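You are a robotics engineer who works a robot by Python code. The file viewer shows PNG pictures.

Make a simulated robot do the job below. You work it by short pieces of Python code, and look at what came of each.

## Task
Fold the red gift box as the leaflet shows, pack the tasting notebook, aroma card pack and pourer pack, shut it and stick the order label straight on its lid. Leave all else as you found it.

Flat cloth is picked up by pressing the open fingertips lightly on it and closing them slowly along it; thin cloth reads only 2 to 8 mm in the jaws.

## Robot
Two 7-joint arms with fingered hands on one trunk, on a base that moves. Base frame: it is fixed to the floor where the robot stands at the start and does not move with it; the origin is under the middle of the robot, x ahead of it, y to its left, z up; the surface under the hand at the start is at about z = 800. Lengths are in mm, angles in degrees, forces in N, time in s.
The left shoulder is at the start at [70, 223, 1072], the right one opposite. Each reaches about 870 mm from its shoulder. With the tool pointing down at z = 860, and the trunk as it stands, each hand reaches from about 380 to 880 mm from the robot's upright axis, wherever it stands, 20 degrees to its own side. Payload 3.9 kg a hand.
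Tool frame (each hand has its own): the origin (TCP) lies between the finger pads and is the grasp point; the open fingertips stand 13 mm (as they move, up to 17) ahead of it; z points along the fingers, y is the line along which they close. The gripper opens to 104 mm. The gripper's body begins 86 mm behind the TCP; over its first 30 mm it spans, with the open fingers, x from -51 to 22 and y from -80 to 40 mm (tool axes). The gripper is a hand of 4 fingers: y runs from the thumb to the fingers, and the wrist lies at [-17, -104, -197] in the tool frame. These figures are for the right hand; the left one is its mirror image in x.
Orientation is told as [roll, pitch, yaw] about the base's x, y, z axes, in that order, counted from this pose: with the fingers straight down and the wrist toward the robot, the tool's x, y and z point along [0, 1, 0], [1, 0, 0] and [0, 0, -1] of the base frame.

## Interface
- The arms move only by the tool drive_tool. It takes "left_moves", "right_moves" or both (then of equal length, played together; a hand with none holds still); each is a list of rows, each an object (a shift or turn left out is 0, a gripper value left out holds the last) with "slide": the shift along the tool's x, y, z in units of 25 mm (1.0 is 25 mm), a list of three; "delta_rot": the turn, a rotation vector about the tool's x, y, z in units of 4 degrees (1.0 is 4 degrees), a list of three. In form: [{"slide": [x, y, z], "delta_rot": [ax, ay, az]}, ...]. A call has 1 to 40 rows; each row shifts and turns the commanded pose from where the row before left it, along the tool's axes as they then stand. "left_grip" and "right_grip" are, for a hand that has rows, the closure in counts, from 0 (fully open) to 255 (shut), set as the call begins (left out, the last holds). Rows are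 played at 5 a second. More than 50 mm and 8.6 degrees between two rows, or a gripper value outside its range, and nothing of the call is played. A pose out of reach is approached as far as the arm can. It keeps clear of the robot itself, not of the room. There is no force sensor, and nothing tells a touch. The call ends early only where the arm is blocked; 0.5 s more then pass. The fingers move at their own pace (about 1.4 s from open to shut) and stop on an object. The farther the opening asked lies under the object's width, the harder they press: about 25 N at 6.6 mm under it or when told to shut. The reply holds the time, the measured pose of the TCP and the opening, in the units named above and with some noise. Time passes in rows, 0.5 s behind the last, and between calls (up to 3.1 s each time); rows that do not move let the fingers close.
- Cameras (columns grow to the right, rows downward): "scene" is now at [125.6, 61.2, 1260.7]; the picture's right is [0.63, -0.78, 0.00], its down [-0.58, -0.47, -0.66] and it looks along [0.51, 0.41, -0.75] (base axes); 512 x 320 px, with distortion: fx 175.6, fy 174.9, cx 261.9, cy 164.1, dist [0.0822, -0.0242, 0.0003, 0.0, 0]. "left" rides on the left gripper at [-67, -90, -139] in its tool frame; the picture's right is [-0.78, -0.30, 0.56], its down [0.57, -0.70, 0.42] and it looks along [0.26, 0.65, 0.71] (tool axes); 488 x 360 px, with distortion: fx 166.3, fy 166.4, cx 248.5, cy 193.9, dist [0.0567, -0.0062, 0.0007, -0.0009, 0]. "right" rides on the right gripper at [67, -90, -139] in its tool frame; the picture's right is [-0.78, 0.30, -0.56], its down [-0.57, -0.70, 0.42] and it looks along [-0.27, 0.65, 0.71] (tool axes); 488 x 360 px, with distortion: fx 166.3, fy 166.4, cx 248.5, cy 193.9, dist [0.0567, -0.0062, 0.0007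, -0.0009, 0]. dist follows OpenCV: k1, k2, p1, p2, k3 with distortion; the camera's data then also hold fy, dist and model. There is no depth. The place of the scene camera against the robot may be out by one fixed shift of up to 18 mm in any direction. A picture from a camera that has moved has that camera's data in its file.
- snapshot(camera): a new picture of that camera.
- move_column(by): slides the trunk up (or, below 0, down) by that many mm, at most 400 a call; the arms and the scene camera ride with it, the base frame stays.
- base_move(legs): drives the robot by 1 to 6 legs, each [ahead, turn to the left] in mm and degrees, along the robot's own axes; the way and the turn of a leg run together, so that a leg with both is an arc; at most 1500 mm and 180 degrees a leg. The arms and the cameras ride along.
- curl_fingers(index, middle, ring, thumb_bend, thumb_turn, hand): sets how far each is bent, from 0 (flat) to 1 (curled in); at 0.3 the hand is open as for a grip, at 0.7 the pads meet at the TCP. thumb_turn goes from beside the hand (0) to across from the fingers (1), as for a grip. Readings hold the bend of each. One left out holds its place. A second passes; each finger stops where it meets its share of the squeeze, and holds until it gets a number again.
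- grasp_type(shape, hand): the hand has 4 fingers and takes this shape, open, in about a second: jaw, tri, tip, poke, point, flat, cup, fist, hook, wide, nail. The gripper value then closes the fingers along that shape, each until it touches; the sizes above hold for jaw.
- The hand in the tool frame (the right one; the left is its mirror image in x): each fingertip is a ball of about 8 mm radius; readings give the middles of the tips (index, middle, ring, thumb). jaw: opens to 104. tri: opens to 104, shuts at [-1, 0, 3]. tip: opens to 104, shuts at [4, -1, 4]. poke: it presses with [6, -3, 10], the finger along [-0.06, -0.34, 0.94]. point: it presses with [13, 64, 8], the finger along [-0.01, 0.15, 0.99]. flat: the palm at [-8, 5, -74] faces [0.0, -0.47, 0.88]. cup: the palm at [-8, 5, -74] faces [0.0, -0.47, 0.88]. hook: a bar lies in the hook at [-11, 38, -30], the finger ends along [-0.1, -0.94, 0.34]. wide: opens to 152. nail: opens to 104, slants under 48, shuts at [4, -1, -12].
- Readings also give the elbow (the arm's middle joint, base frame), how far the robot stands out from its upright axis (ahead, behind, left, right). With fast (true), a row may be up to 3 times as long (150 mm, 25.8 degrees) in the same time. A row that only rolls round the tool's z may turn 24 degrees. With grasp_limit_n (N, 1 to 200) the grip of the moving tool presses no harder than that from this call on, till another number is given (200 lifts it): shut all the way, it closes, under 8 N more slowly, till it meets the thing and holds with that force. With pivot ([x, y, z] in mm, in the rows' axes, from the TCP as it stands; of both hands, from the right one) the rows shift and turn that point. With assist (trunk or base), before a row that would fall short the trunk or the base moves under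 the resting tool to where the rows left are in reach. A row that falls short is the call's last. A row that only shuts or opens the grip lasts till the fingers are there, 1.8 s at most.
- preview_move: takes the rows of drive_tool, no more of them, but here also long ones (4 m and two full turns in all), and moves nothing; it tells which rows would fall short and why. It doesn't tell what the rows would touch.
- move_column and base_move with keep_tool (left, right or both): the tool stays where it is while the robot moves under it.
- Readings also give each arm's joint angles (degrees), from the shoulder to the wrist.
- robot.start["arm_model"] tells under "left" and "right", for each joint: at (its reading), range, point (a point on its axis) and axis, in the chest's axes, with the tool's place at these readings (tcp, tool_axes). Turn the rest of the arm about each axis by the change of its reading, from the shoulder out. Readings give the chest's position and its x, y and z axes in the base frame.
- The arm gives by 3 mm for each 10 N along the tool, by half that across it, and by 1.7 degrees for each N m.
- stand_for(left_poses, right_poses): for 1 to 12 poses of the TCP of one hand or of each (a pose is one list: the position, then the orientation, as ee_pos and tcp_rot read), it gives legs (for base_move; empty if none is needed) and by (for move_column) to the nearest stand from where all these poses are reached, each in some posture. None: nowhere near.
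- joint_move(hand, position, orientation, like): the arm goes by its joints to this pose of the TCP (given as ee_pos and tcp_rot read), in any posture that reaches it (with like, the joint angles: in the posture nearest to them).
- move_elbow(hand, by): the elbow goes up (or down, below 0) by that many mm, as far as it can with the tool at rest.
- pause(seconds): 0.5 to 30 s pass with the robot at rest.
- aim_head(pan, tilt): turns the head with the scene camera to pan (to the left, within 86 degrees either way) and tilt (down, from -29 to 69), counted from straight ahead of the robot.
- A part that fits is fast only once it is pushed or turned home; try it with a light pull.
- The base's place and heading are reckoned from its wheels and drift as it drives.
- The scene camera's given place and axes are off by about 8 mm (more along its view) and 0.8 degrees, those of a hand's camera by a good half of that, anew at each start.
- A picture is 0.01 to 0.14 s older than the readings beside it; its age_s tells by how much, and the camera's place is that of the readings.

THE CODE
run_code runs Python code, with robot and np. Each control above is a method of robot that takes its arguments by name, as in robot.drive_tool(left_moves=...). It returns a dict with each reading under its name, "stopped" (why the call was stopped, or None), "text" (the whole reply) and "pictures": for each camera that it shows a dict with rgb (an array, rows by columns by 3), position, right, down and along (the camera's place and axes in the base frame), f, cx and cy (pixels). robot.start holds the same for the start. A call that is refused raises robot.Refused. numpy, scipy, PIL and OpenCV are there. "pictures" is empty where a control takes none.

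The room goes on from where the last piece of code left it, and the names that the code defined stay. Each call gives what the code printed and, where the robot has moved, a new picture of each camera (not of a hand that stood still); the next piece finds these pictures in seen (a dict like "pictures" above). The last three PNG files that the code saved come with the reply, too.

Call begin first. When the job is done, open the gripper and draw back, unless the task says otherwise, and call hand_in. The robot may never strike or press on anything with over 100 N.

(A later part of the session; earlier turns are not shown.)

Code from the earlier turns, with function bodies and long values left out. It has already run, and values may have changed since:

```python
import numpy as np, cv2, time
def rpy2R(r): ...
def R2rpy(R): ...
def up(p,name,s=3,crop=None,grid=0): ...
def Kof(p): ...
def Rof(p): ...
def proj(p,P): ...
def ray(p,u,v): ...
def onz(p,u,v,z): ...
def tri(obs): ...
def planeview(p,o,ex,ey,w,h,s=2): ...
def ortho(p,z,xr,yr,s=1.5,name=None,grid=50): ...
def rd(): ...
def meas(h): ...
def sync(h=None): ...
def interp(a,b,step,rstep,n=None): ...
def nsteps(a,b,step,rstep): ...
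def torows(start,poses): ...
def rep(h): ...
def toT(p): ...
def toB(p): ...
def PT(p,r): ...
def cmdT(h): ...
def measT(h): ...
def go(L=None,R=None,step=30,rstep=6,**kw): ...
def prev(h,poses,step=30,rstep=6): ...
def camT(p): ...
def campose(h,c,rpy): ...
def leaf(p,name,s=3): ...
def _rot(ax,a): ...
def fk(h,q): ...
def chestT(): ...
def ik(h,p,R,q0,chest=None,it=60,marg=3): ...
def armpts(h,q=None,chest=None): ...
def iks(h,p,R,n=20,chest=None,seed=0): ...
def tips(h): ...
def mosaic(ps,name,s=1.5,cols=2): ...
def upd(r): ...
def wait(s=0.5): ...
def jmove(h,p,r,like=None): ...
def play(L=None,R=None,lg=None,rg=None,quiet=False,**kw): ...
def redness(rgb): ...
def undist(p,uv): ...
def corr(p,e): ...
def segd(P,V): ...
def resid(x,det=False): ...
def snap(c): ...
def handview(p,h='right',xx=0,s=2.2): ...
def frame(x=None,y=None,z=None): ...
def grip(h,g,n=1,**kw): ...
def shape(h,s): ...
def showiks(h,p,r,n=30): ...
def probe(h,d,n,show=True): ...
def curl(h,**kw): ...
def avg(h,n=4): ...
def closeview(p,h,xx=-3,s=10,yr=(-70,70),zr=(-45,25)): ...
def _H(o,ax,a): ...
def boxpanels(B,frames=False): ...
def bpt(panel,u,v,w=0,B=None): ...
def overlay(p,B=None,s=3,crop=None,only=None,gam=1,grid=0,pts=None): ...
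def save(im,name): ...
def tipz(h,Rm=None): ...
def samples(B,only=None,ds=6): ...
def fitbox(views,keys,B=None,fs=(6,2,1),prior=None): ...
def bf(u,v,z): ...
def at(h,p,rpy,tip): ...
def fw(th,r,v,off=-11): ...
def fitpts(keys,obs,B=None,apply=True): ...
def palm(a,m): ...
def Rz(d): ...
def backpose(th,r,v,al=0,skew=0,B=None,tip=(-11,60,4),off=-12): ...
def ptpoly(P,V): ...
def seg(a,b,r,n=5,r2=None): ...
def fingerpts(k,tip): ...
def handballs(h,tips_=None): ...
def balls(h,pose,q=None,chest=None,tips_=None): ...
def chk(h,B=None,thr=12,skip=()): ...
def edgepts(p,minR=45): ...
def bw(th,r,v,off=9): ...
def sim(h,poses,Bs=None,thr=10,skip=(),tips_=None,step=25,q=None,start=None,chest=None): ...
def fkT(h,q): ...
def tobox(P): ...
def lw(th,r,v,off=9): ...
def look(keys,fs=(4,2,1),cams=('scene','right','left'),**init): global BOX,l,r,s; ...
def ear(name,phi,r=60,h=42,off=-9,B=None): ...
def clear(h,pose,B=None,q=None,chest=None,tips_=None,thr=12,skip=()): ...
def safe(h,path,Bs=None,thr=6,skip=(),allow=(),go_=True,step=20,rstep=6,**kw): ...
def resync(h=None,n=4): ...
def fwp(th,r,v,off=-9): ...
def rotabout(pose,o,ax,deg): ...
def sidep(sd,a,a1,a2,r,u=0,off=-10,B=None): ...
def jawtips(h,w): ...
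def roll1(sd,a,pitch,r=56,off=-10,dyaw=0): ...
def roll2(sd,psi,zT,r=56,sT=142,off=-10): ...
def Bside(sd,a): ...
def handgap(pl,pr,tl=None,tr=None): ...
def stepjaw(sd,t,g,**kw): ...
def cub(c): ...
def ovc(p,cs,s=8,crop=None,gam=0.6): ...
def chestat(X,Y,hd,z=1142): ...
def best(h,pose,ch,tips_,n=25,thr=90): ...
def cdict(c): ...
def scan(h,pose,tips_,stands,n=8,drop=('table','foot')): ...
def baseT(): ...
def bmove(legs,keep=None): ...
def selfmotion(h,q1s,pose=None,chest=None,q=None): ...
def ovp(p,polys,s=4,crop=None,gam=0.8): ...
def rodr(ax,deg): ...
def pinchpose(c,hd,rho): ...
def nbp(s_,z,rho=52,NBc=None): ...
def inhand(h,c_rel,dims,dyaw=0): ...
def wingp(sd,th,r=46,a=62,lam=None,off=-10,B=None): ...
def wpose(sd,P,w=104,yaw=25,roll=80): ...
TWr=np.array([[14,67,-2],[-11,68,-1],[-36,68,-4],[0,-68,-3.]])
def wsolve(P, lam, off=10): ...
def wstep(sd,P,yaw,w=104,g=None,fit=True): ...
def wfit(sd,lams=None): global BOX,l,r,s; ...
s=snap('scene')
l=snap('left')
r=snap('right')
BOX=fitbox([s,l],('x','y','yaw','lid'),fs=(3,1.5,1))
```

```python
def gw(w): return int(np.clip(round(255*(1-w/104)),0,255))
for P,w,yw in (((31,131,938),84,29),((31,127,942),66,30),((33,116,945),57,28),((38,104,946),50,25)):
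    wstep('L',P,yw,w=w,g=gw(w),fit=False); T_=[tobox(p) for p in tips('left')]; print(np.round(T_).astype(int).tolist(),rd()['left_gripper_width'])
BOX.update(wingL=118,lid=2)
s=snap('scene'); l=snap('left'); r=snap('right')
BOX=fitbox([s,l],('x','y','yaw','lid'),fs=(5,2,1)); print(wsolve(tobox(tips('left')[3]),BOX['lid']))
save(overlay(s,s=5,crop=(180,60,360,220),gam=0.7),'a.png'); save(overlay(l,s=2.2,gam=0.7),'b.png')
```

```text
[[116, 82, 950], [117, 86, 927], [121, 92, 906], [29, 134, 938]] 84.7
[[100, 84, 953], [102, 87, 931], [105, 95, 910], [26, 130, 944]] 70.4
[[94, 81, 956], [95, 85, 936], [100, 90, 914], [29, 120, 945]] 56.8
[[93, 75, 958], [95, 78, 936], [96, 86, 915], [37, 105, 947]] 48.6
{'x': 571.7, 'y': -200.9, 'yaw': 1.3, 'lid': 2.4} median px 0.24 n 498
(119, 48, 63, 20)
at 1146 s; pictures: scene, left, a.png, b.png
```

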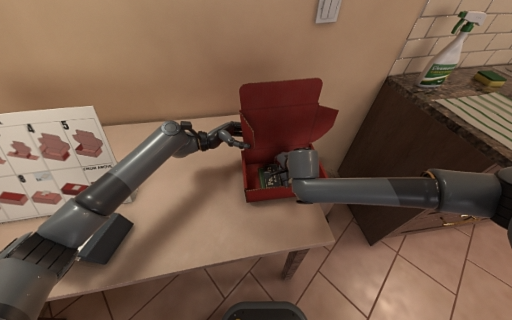

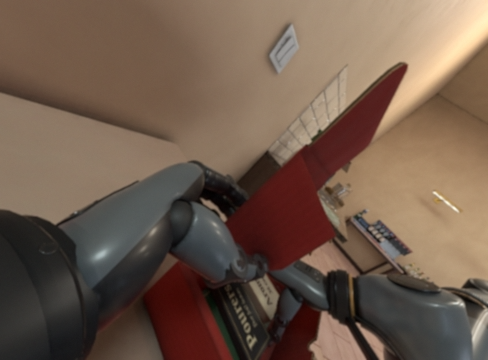

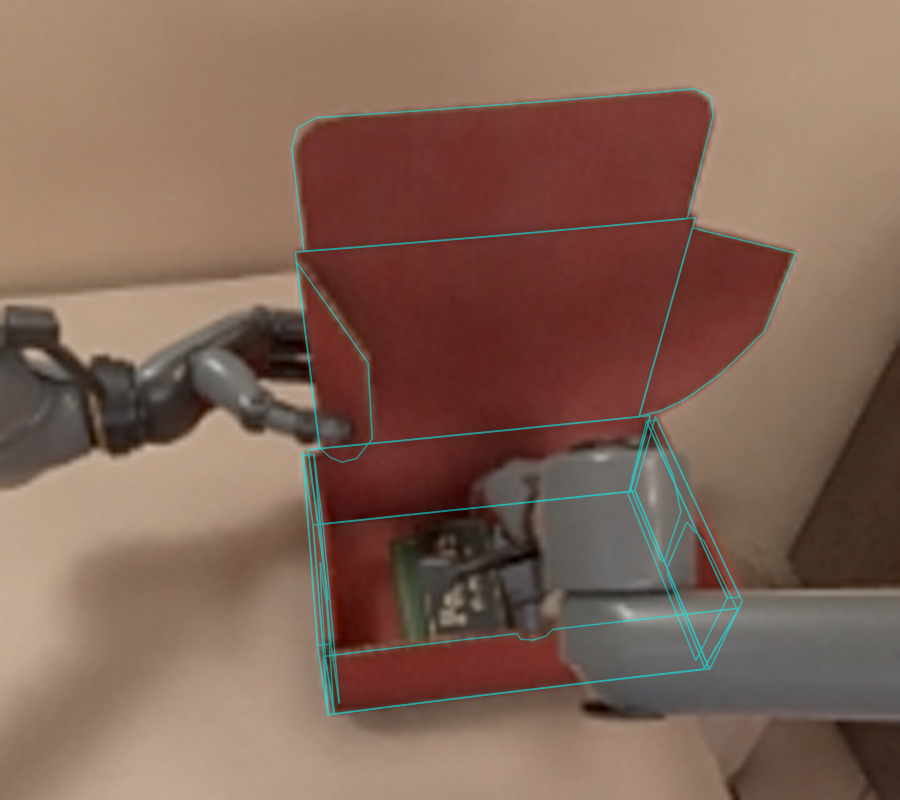

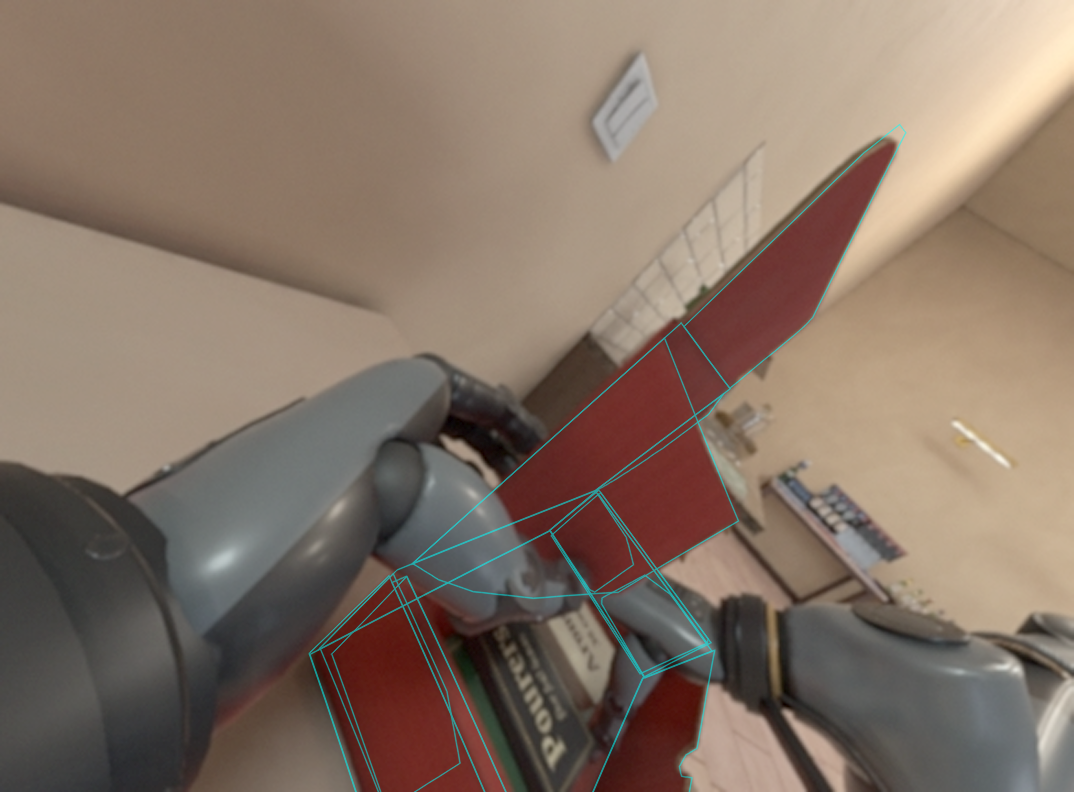

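```python
for P,w,yw in (((42,96,946),44,23),):
    wstep('L',P,yw,w=w,g=gw(w),fit=False); T_=[tobox(p) for p in tips('left')]; print(np.round(T_).astype(int).tolist(),rd()['left_gripper_width'])
BOX.update(wingL=130); s=snap('scene'); l=snap('left')
BOX=fitbox([s,l],('lid',),fs=(3,1.5,1)); print(wsolve(tobox(tips('left')[3]),BOX['lid']))
save(overlay(l,s=2.2,gam=0.7),'c.png')
for P,w,yw in (((34,112,946),58,26),((31,130,944),75,28),((31,160,944),85,25)):
    wstep('L',P,yw,w=w,g=gw(w),fit=False)
BOX.update(wingL=90); s=snap('scene'); l=snap('left')
BOX=fitbox([s,l],('lid','wingL'),fs=(3,1.5,1))
save(overlay(s,s=5,crop=(180,60,360,220),gam=0.7),'a.png'); save(overlay(l,s=2.2,gam=0.7),'b.png')
```

```text
[[93, 71, 955], [97, 73, 935], [96, 81, 916], [41, 96, 946]] 43.6
{'lid': 2.0} median px 0.35 n 474
(129, 48, 62, 20)
{'lid': 4.1, 'wingL': 83.5} median px 0.50 n 605
at 1152 s; pictures: scene, left, c.png, a.png, b.png
```

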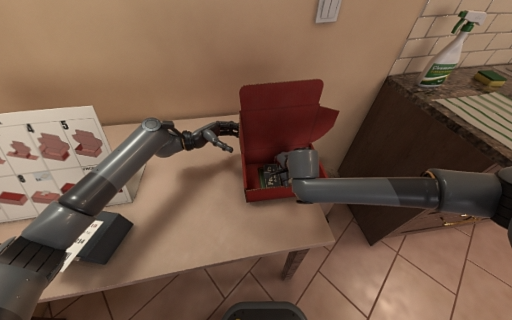

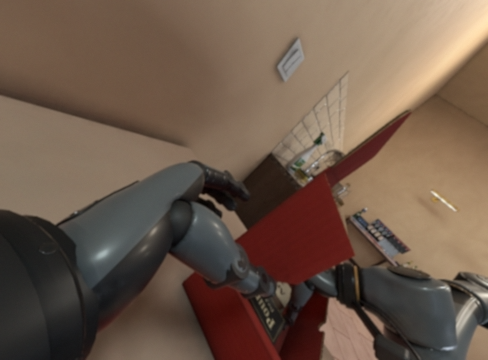

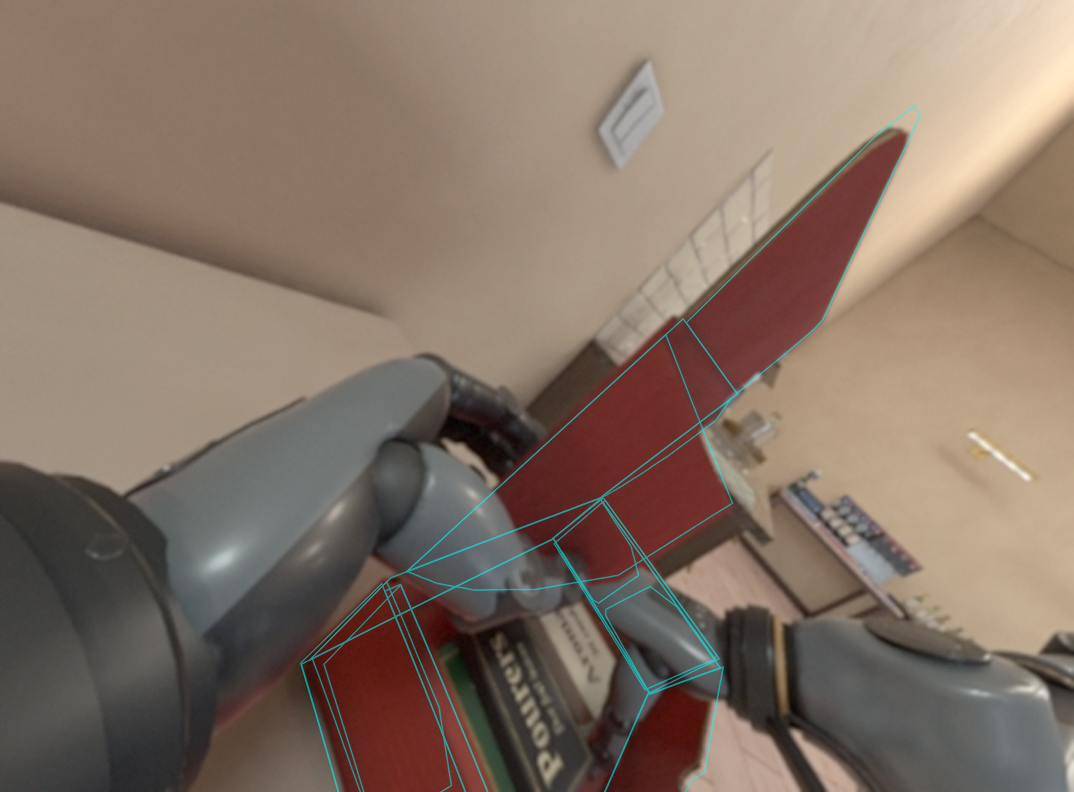

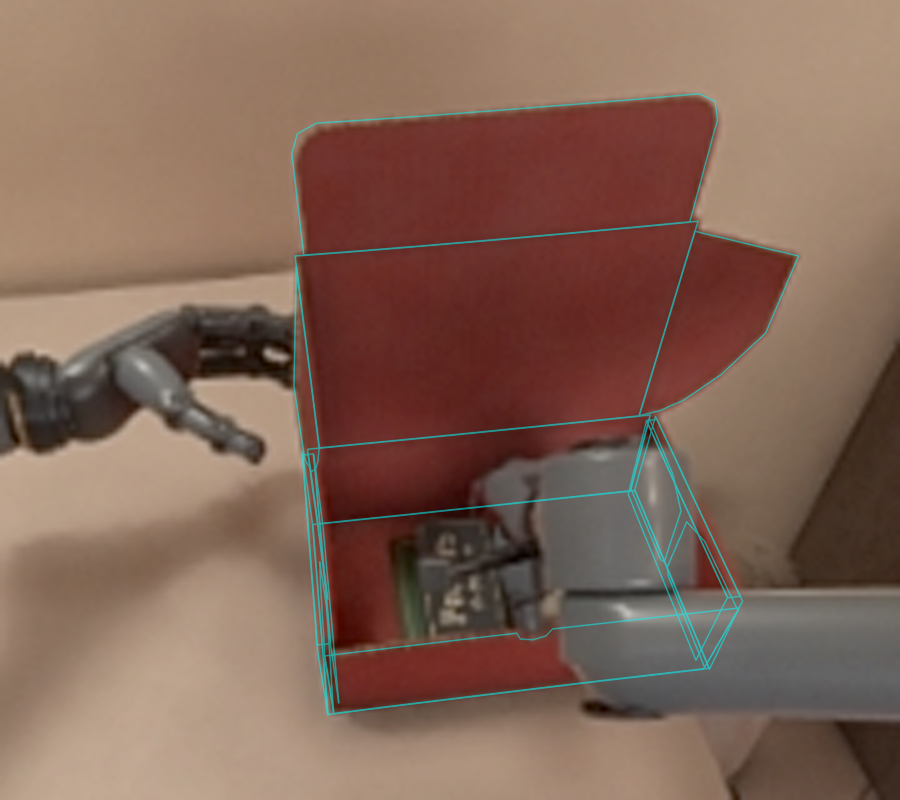

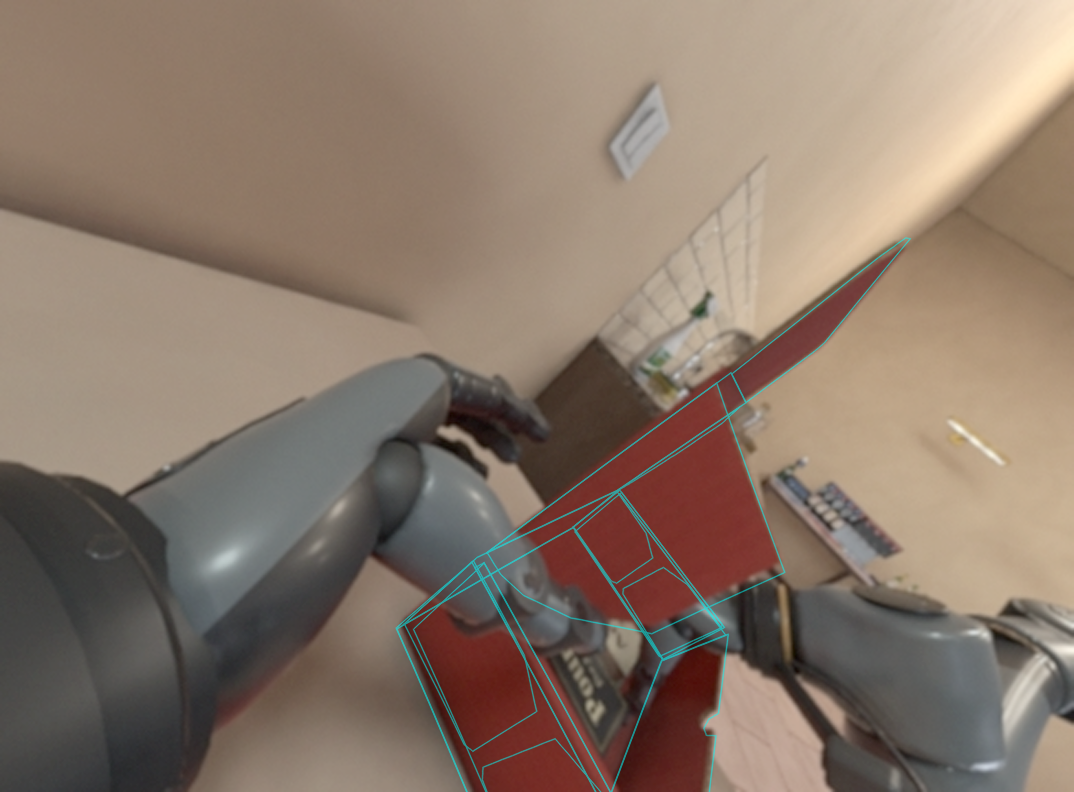

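```python
for P,w,yw in (((31,132,944),72,28),((33,116,945),57,28),((38,104,946),50,25),((43,95,946),43,23),((48,89,946),37,21)):
    wstep('L',P,yw,w=w,g=gw(w),fit=False); T_=[tobox(p) for p in tips('left')]
print(np.round(T_).astype(int).tolist(),rd()['left_gripper_width'],wsolve(T_[3],2))
for P,w,yw in (((36,108,946),56,26),((31,130,944),75,28),((31,165,944),85,25)):
    wstep('L',P,yw,w=w,g=gw(w),fit=False)
BOX.update(wingL=93); s=snap('scene'); l=snap('left'); r=snap('right')
BOX=fitbox([s,l],('lid','x','y','yaw'),fs=(2,1))
save(overlay(s,s=9,crop=(215,70,300,170),gam=0.7),'a.png'); save(overlay(l,s=2.2,gam=0.7),'b.png'); save(overlay(r,s=4,crop=(80,0,330,150),gam=0.6),'c.png')
```

```text
[[94, 70, 955], [97, 70, 935], [95, 78, 916], [48, 89, 947]] 34.8 (142, 46, 63, 22)
{'lid': 3.1, 'x': 575.0, 'y': -202.0, 'yaw': 0.7} median px 0.49 n 668
at 1161 s; pictures: scene, left, a.png, b.png, c.png
```

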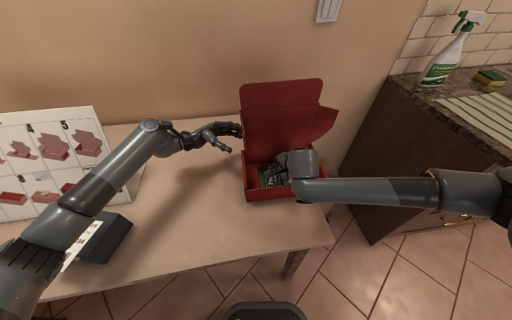

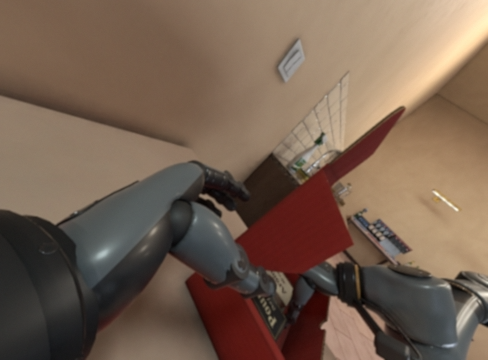

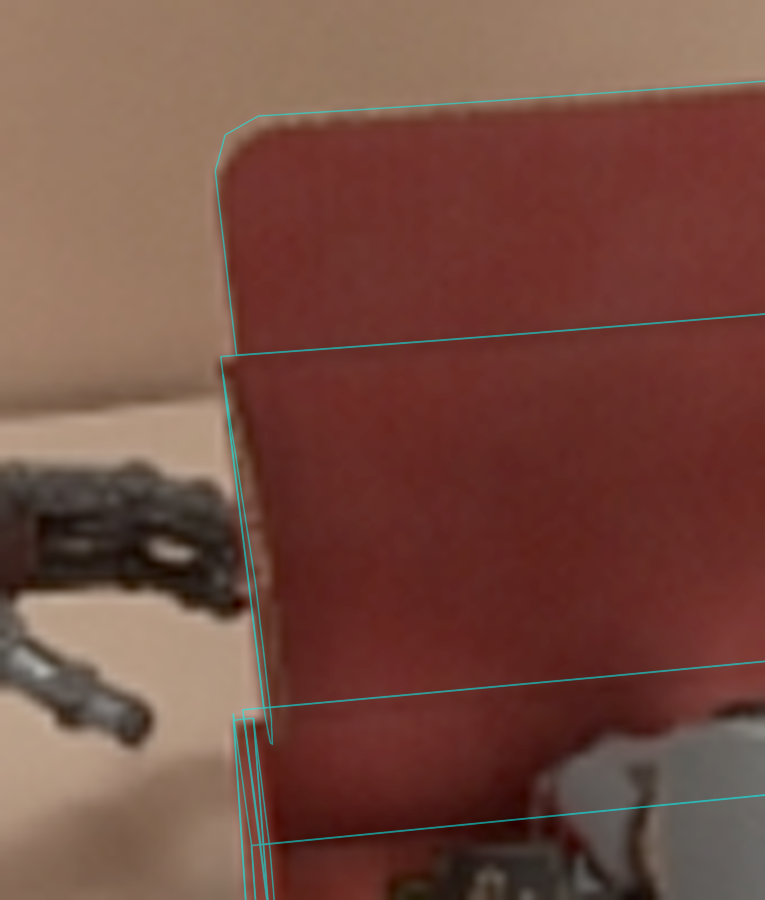

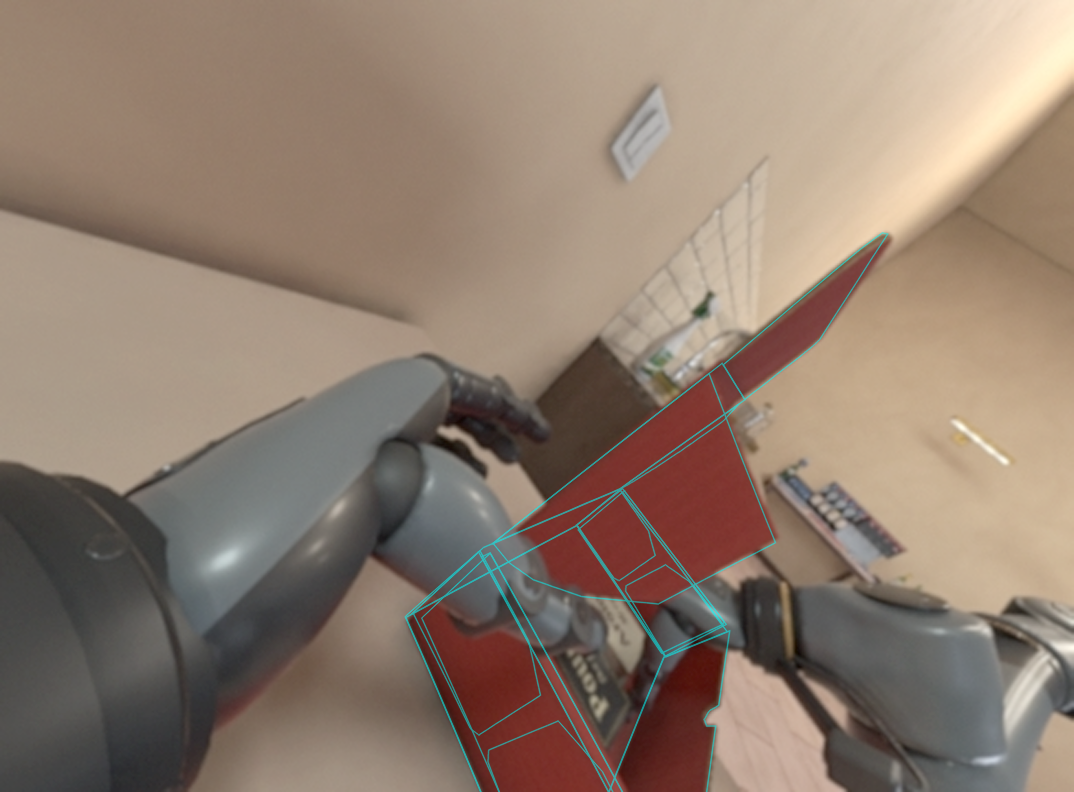

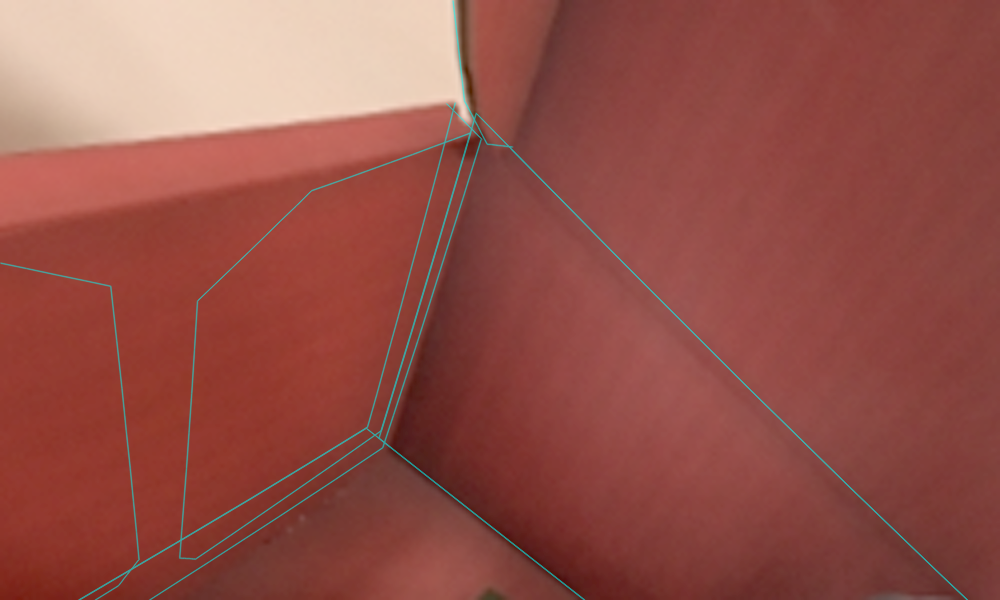

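```python
BOX.update(wingL=96); yb=BOX['yaw']
go(R=[(bf(0,-12,815),[0,0,yb]),(bf(-1,-12,850),[0,0,yb])],step=8,quiet=True)
safe('right',[(bf(-4,-12,900),[0,0,yb]),(bf(-30,-20,950),[0,0,yb]),([525,-380,960],[0,0,20]),([560,-500,960],[0,0,20])],thr=5)
shape('right','jaw')
safe('left',[([665,30,955],[-60,0,-20]),([640,110,960],[-15,0,-10]),([560,90,955],[0,0,-10])],thr=15)
print(baseT())
```

```text
right T pos [ 560.3 -500.8  960.8] rpy [ 0.5  0.  20.1] err [ 0.3 -0.8  0.8] 0.5deg w 117.7 q [62, 102, -68, 114, 100, -41, 1]
left T pos [559.6  89.2 955.1] rpy [  0.1   0.1 -10.2] err [-0.4 -0.8  0.1] 0.2deg w 84.7 q [34, 91, -39, 140, 55, -64, 65]
[  35.8  -80.4   -6.3 1139.4]
at 1173 s; pictures: scene, right, left
```

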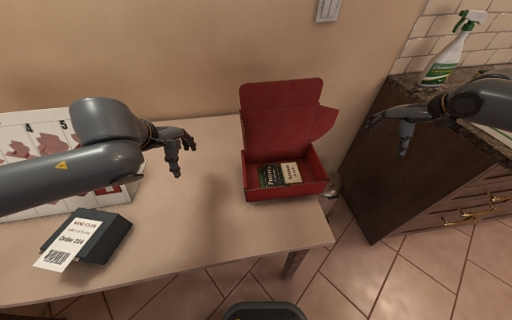

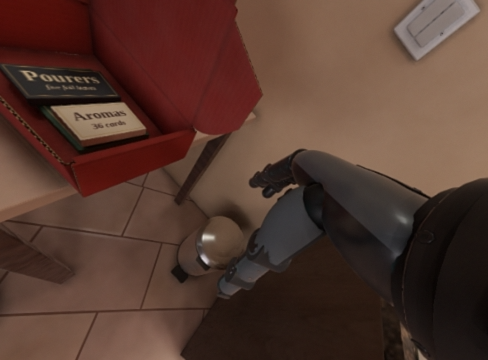

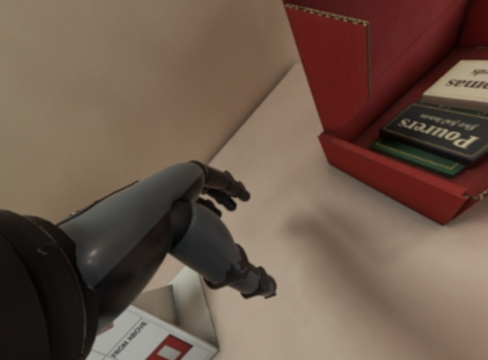

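```python
look(('x','y','yaw','lid'),fs=(2,1)); yb=BOX['yaw']
TWl=TWr*[-1,1,1]
L_=[([545,60,950],[0,0,-60]),([515,-60,945],[0,0,-75]),([520,-180,945],[0,0,-50]),(bf(-25,0,940),[0,0,yb-10]),(bf(-1,0,900),[0,0,yb]),(bf(-1,0,840),[0,0,yb])]
sim('left',L_,thr=22,tips_=TWl)
A_=[([660,-530,950],[15,0,10]),([760,-470,950],[50,0,10]),wpose('R',wingp('R',0,off=-35),yaw=8),wpose('R',wingp('R',0,off=-14),yaw=8)]
q=sim('right',A_,thr=45)
Bs=[dict(BOX,wingR=t,lid=lm) for t,lm in ((20,14),(47,18),(80,13),(118,2),(140,2))]
q=sim('right',[wpose('R',bf(*P),w=w,yaw=yw) for P,w,yw in (((64,-165,940),104,15),((42,-155,927),104,20),((27,-134,932),104,27),((38,-104,946),50,25),((48,-89,946),37,21))],Bs=Bs,thr=20,q=q,start=A_[-1],skip=('lid','wingR'))
```

```text
{'x': 574.7, 'y': -201.7, 'yaw': 0.9, 'lid': 2.9} median px 0.46 n 940
  0 [38, 91, -36, 132, 95, -50, -2] ikerr 0 elb [250, 400, 1166] {}
  1 [49, 70, -46, 132, 84, -60, 0] ikerr 0 elb [330, 350, 1105] {'f1-wingL': 20, 'f2-wingL': 0}
  2 [60, 46, -60, 126, 51, -72, 45] ikerr 0 elb [400, 249, 1071] {'f2-wingL': 19, 'palm-wingL': 19}
  3 [65, 31, -66, 115, 36, -96, 84] ikerr 0 elb [420, 172, 1060] {}
  4 [64, 27, -69, 107, 32, -96, 92] ikerr 0 elb [417, 156, 1046] {'f1-lid': 8, 'f2-lid': 10, 'f0-back': 19, 'f0-lid': 11, 'f1-back': 17, 'f2-back': 19, 'thumb-front': 22}
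  5 [60, 26, -74, 103, 27, -90, 94] ikerr 0 elb [408, 158, 1024] {'f0-back': 11, 'f0-lid': 12, 'f1-back': 10, 'f1-lid': 9, 'f2-back': 10, 'f2-lid': 11, 'thumb-front': 9}
  0 [66, 80, -65, 79, 113, -50, -4] ikerr 0 elb [221, -572, 1172] {}
  1 [61, 40, -9, 36, 92, -81, -9] ikerr 41 elb [331, -470, 1080] {}
  2 [55, 25, 16, 36, 90, -82, 1] ikerr 38 elb [338, -421, 1028] {'thumb-wingR': 26}
  3 [63, 28, 16, 21, 89, -84, -7] ikerr 2 elb [353, -425, 1068] {'thumb-lid': 40, 'thumb-wingR': 5}
  0 [57, 27, 16, 29, 91, -91, -5] ikerr 0 elb [341, -427, 1040] {}
  1 [52, 25, 15, 37, 91, -95, -3] ikerr 0 elb [330, -423, 1016] {}
  2 [52, 22, 14, 40, 92, -99, -2] ikerr 0 elb [331, -413, 1008] {}
  3 [42, 19, 14, 60, 93, -96, 8] ikerr 0 elb [301, -407, 964] {}
  4 [39, 17, 14, 66, 91, -92, 11] ikerr 0 elb [289, -401, 948] {}
at 1173 s; pictures: none, as the robot has not moved
```

```python
bmove([[0,14]],'both'); rep('right')
look(('x','y','yaw','lid'),fs=(3,1.5,1)); yb=BOX['yaw']
L_=[([520,60,950],[0,0,-60]),([490,-60,945],[0,0,-75]),([505,-180,945],[0,0,-50]),(bf(-30,0,940),[0,0,yb-10]),(bf(-1,0,900),[0,0,yb]),(bf(-1,0,840),[0,0,yb])]
sim('left',L_,thr=22,tips_=TWl)
A_=[([660,-530,950],[15,0,10]),([750,-450,950],[50,0,5]),wpose('R',wingp('R',0,off=-30),yaw=5),wpose('R',wingp('R',0,off=-14),yaw=7)]
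q=sim('right',A_,thr=45)
```

```text
base None [  33.7  -79.3    7.6 1142.8] False [ 52.  63. -52. 128.  50. -75.  57.]
right T pos [ 558.4 -503.1  961.7] rpy [ 0.1  0.  20.2] err [0. 0. 0.] 0.0deg w 103.6 q [63, 126, -79, 121, 113, -34, -9]
{'x': 574.1, 'y': -203.5, 'yaw': 1.4, 'lid': 2.5} median px 0.59 n 978
  0 [52, 67, -47, 126, 85, -60, -1] ikerr 0 elb [230, 402, 1109] {}
  1 [60, 50, -55, 124, 81, -63, -1] ikerr 0 elb [298, 343, 1086] {}
  2 [69, 29, -66, 115, 52, -69, 41] ikerr 0 elb [356, 243, 1075] {}
  3 [73, 14, -70, 102, 37, -90, 80] ikerr 0 elb [371, 165, 1072] {}
  4 [72, 9, -73, 92, 34, -90, 87] ikerr 0 elb [368, 145, 1061] {'f2-lid': 10, 'f0-back': 19, 'f0-lid': 11, 'f1-back': 17, 'f1-lid': 9, 'f2-back': 19, 'thumb-front': 22}
  5 [68, 8, -79, 88, 30, -84, 89] ikerr 0 elb [359, 143, 1038] {'f0-back': 11, 'f0-lid': 12, 'f1-back': 10, 'f1-lid': 9, 'f2-back': 10, 'f2-lid': 11, 'thumb-front': 9}
  0 [66, 103, -79, 87, 130, -43, -13] ikerr 0 elb [234, -555, 1225] {}
  1 [63, 75, -70, 45, 158, -61, -17] ikerr 0 elb [343, -503, 1154] {}
  2 [47, 62, -41, 40, 161, -67, -11] ikerr 0 elb [351, -482, 1078] {'thumb-wingR': 19}
  3 [44, 64, -39, 45, 161, -67, -11] ikerr 0 elb [339, -493, 1077] {'thumb-lid': 40, 'thumb-wingR': 5}
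at 1176 s; pictures: scene
```

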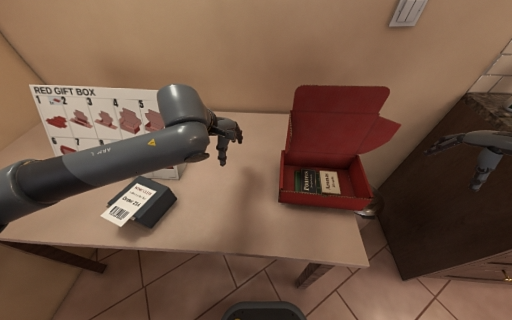

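```python
shape('left','wide'); grip('left',54,grasp_limit_n=200)
safe('left',L_,thr=5)
l=snap('left'); save(overlay(l,s=3,crop=(100,80,400,360),gam=0.7),'a.png'); print(np.round([tobox(p) for p in tips('left')],1).tolist())
go(R=([640,-530,950],[10,0,10])); upd(robot.move_elbow(hand='right',by=-60)); sync('right'); rep('right')
A_=[([750,-450,950],[45,0,5]),wpose('R',wingp('R',0,off=-30),yaw=5,roll=72),wpose('R',wingp('R',0,off=-14),yaw=7,roll=72)]
q=sim('right',A_,thr=45); print(prev('right',A_)[:200])
```

```text
left T pos [ 573.5 -206.   837.7] rpy [0.1 0.2 1.6] err [ 0.4 -2.5 -2.3] 0.3deg w 119.4 q [67, 7, -78, 87, 28, -85, 88]
[[65.2, -15.5, 840.3], [66.0, 8.4, 837.0], [67.6, 34.1, 841.3], [-68.4, -3.3, 841.0]]
right T pos [ 639.7 -530.3  950. ] rpy [10.1  0.   9.8] err [-0.3 -0.3  0. ] 0.2deg w 103.6 q [64, 109, -78, 97, 121, -38, -6]
right T pos [ 640.  -531.3  948.8] rpy [10.1  0.1  9.8] err [0. 0. 0.] 0.0deg w 103.6 q [-5, 96, 1, 95, 106, -49, 0]
  0 [38, 66, -16, 58, 110, -66, 0] ikerr 0 elb [320, -512, 1078] {}
  1 [35, 55, -9, 55, 124, -67, 2] ikerr 0 elb [329, -485, 1032] {'thumb-wingR': 19}
  2 [32, 56, -8, 59, 125, -67, 2] ikerr 0 elb [318, -492, 1029] {'thumb-lid': 40, 'thumb-wingR': 5}
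every row is in reach
right fingertips at the last pose, as now bent (base frame): [[860.0, -65.0, 958.0], [864.0, -70.0, 936.0], [869.0, -80.0, 915.0], [757.0, -125.0, 947.0]]
at 1190 s; pictures: scene, right, left, a.png
```

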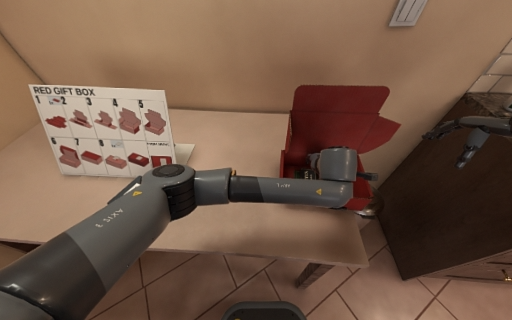

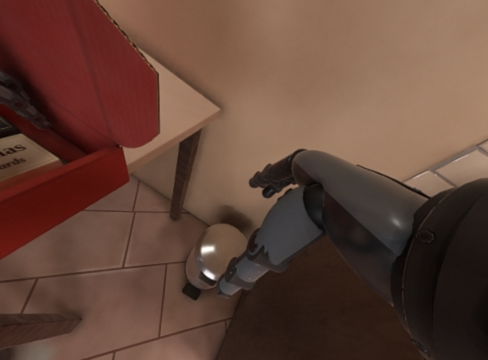

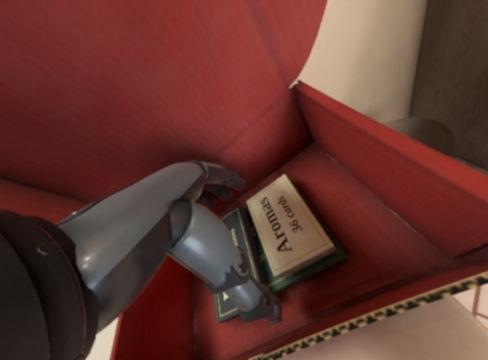

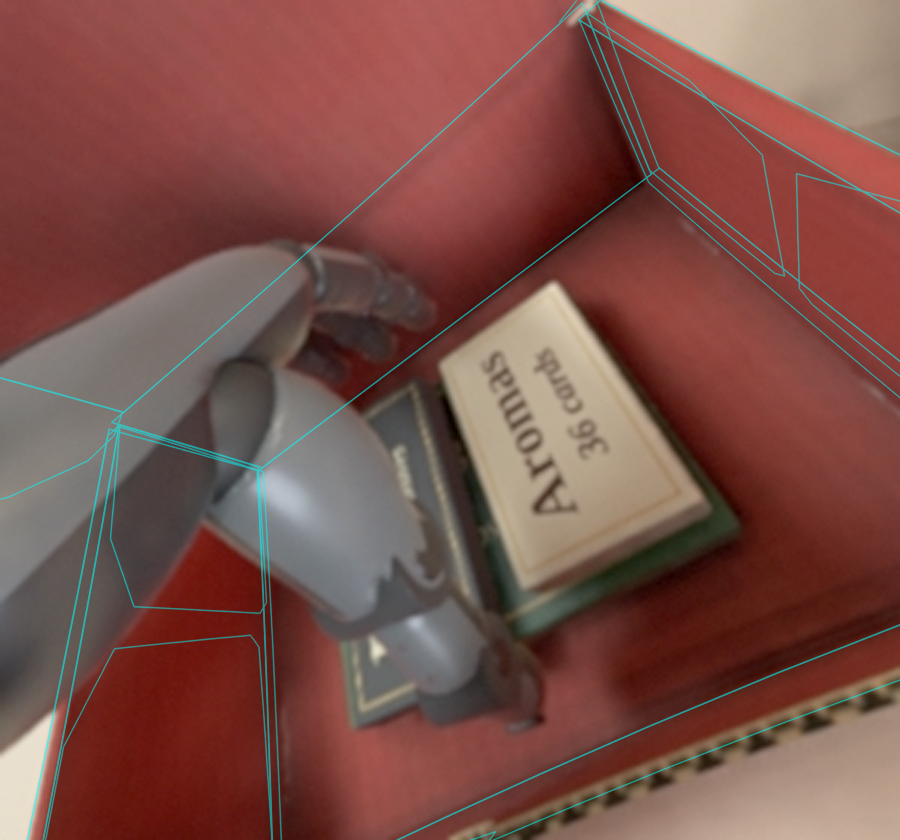

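```python
go(L=[(bf(1,0,815),[0,0,yb]),(bf(1,0,801),[0,0,yb])],step=6); print(np.round([tobox(p) for p in tips('left')],1).tolist())
upd(robot.move_elbow(hand='right',by=-50)); sync('right'); rep('right')
safe('right',A_[:1],thr=15); safe('right',A_[1:2],thr=12)
r=snap('right'); save(overlay(r,s=2.2,gam=0.7),'b.png')
```

```text
left T pos [ 574.8 -204.4  808.4] rpy [-0.  -1.1  1.5] err [-0.3 -0.9  7.4] 1.1deg w 120.6 q [65, 7, -81, 84, 25, -81, 90]
[[66.4, -14.0, 812.6], [68.6, 10.9, 811.2], [68.9, 35.6, 813.5], [-67.1, -1.5, 810.2]]
right T pos [ 638.  -530.5  951.7] rpy [10.  -0.1  9.8] err [0. 0. 0.] 0.0deg w 103.6 q [-3, 85, 8, 95, 94, -58, 3]
right T pos [ 750.3 -449.3  946.4] rpy [44.9 -0.1  5.1] err [ 0.3  0.7 -3.6] 0.2deg w 103.6 q [37, 62, -8, 57, 103, -70, 0]
right T pos [ 753.6 -360.2  945.1] rpy [72.3  0.2  6.4] err [ 1.5  0.7 -2.5] 0.4deg w 103.6 q [35, 50, 0, 54, 115, -70, 4]
at 1197 s; pictures: scene, right, left, b.png
```

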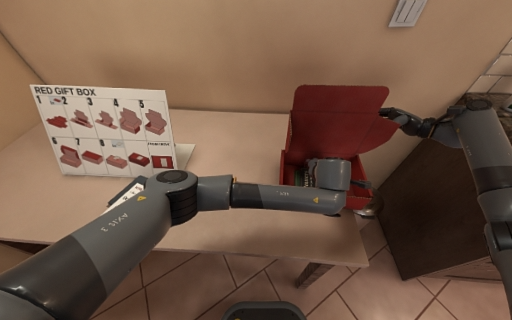

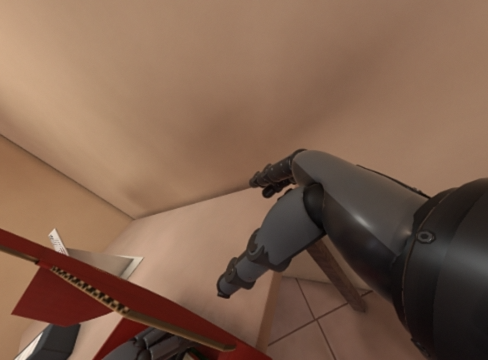

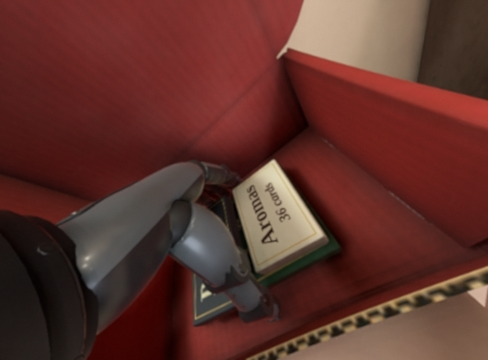

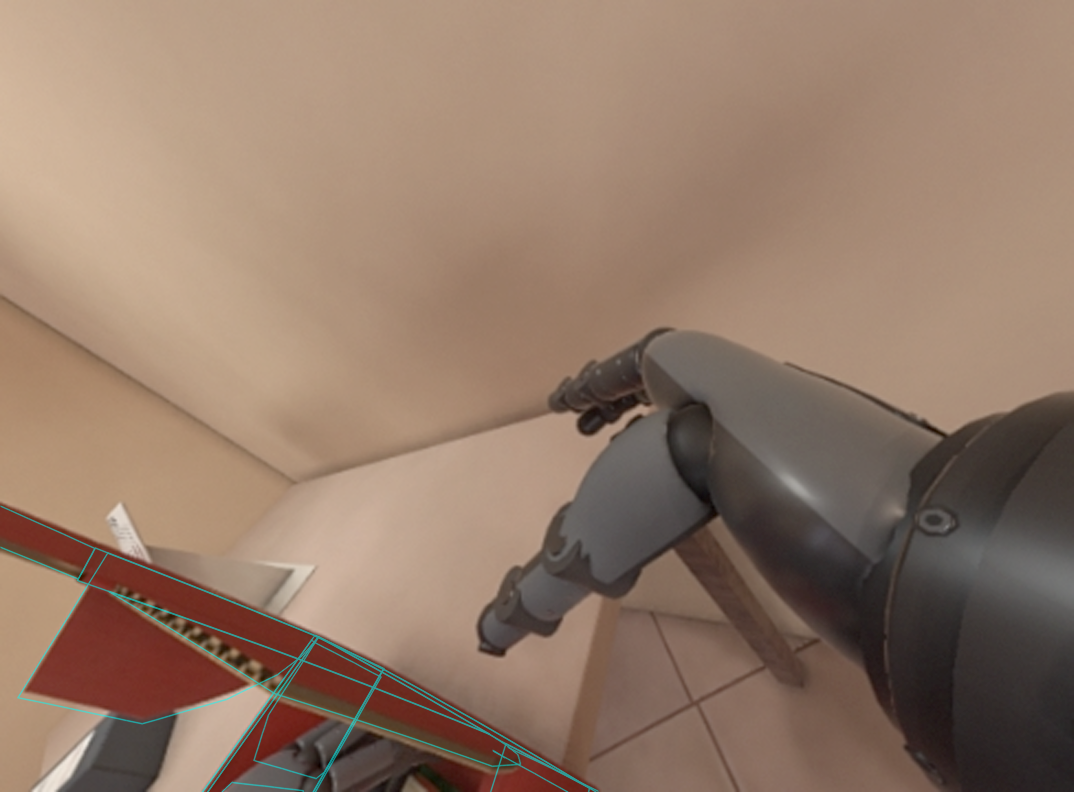

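```python
ROLL=76
def wstep(sd,P,yaw,w=104,g=None):
    s_=1 if sd=='L' else -1; kw={} if g is None else {('lg' if sd=='L' else 'rg'):g}
    go(**{sd:wpose(sd,bf(P[0],s_*P[1],P[2]),w=w,yaw=yaw,roll=ROLL)},step=6,quiet=True,**kw)
    return [tobox(p) for p in tips('left' if sd=='L' else 'right')]
for P,yw in (((97,167,942),8),((66,165,942),14),((55,161,935),17),((42,155,927),20)): T_=wstep('R',P,yw)
BOX.update(lid=18); BOX['wingR']=wsolve(T_[3],18)[0]
s=snap('scene'); r=snap('right'); BOX=fitbox([s,r],('lid','x','y','yaw'),fs=(5,2,1)); T_=[tobox(p) for p in tips('right')]; print(np.round(T_[3]),wsolve(T_[3],BOX['lid'])); rep('right')
save(overlay(s,s=5,crop=(260,60,440,220),gam=0.7),'a.png'); save(overlay(r,s=2.2,gam=0.7),'b.png')
```

```text
{'lid': 20.9, 'x': 573.3, 'y': -201.1, 'yaw': 0.9} median px 0.38 n 709
[  44. -161.  927.] (41, 47, 54, 15)
right T pos [ 678.8 -336.3  927.4] rpy [76.2  0.3 22. ] err [ 2.3  1.  -0.1] 0.7deg w 100.1 q [30, 49, 0, 57, 122, -84, -1]
at 1203 s; pictures: scene, right, left, a.png, b.png
```

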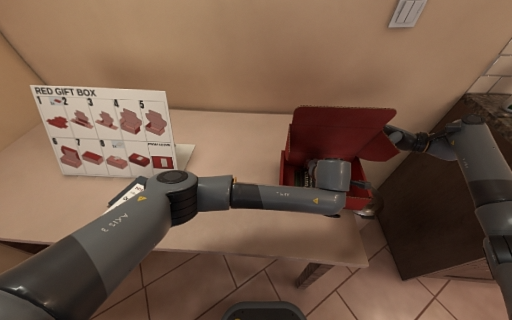

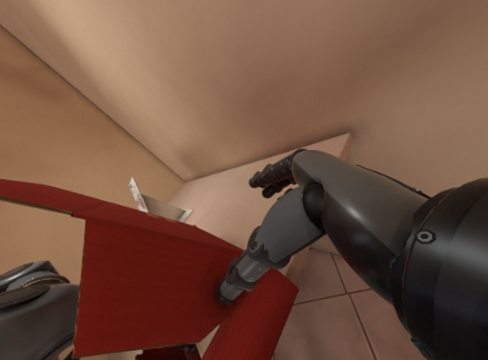

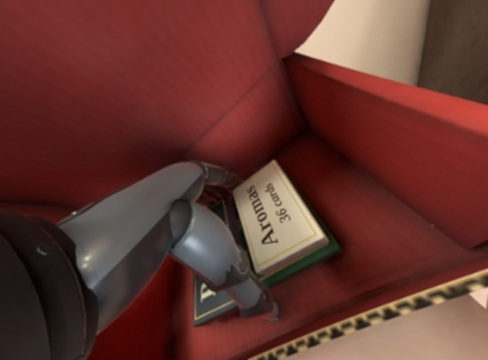

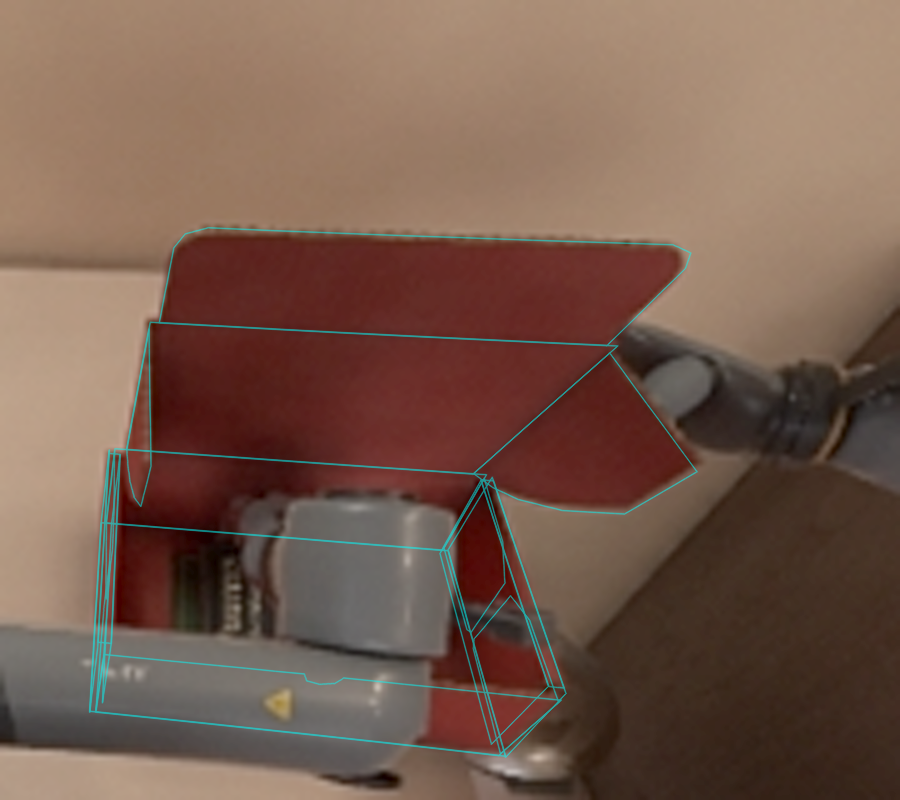

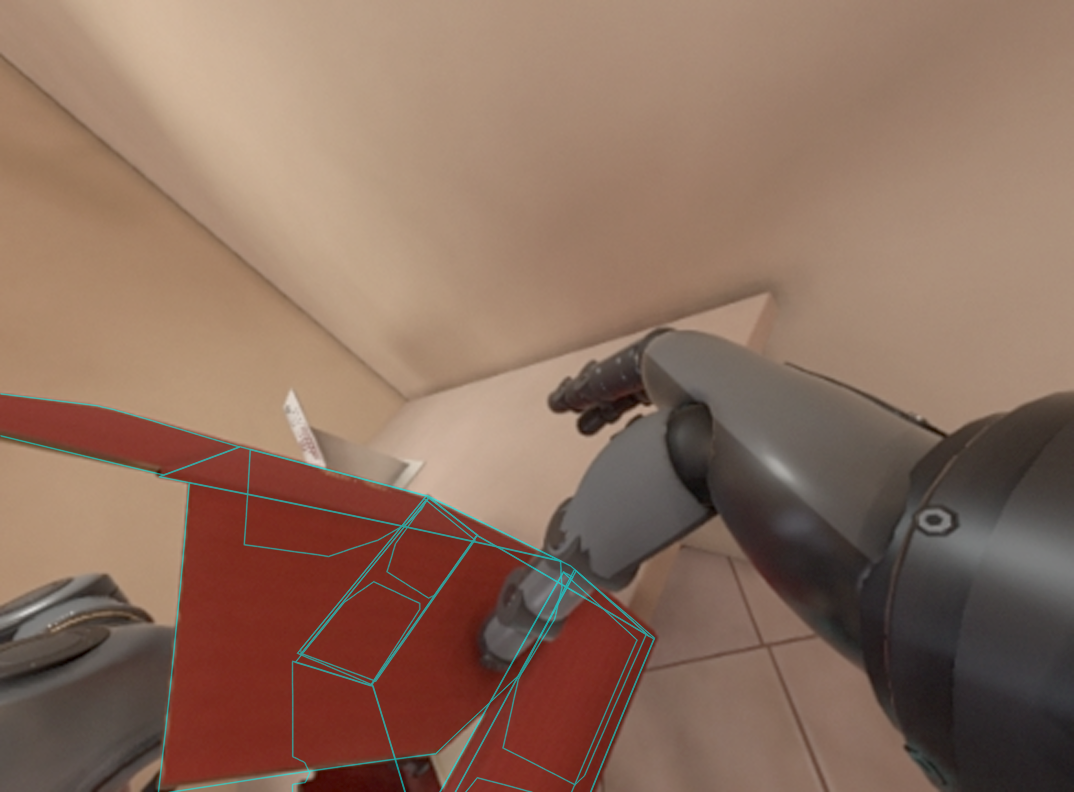

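```python
for P,yw in (((33,146,929),23),((28,133,932),27)): T_=wstep('R',P,yw)
BOX.update(lid=15); BOX['wingR']=wsolve(T_[3],15)[0]
s=snap('scene'); r=snap('right'); BOX=fitbox([s,r],('lid','x','y','yaw'),fs=(5,2,1)); T_=[tobox(p) for p in tips('right')]; print(np.round(T_[3]),wsolve(T_[3],BOX['lid'])); rep('right')
save(overlay(s,s=5,crop=(260,60,440,220),gam=0.7),'a.png'); save(overlay(r,s=2.2,gam=0.7),'b.png')
```

```text
{'lid': 11.7, 'x': 587.2, 'y': -200.7, 'yaw': -5.1} median px 1.20 n 712
[  29. -130.  930.] (89, 47, 55, 16)
right T pos [ 655.4 -307.1  929.5] rpy [75.8 -0.1 28.3] err [-1.8  0.2 -3. ] 0.5deg w 96.3 q [28, 48, -1, 62, 122, -86, 0]
at 1206 s; pictures: scene, right, a.png, b.png
```

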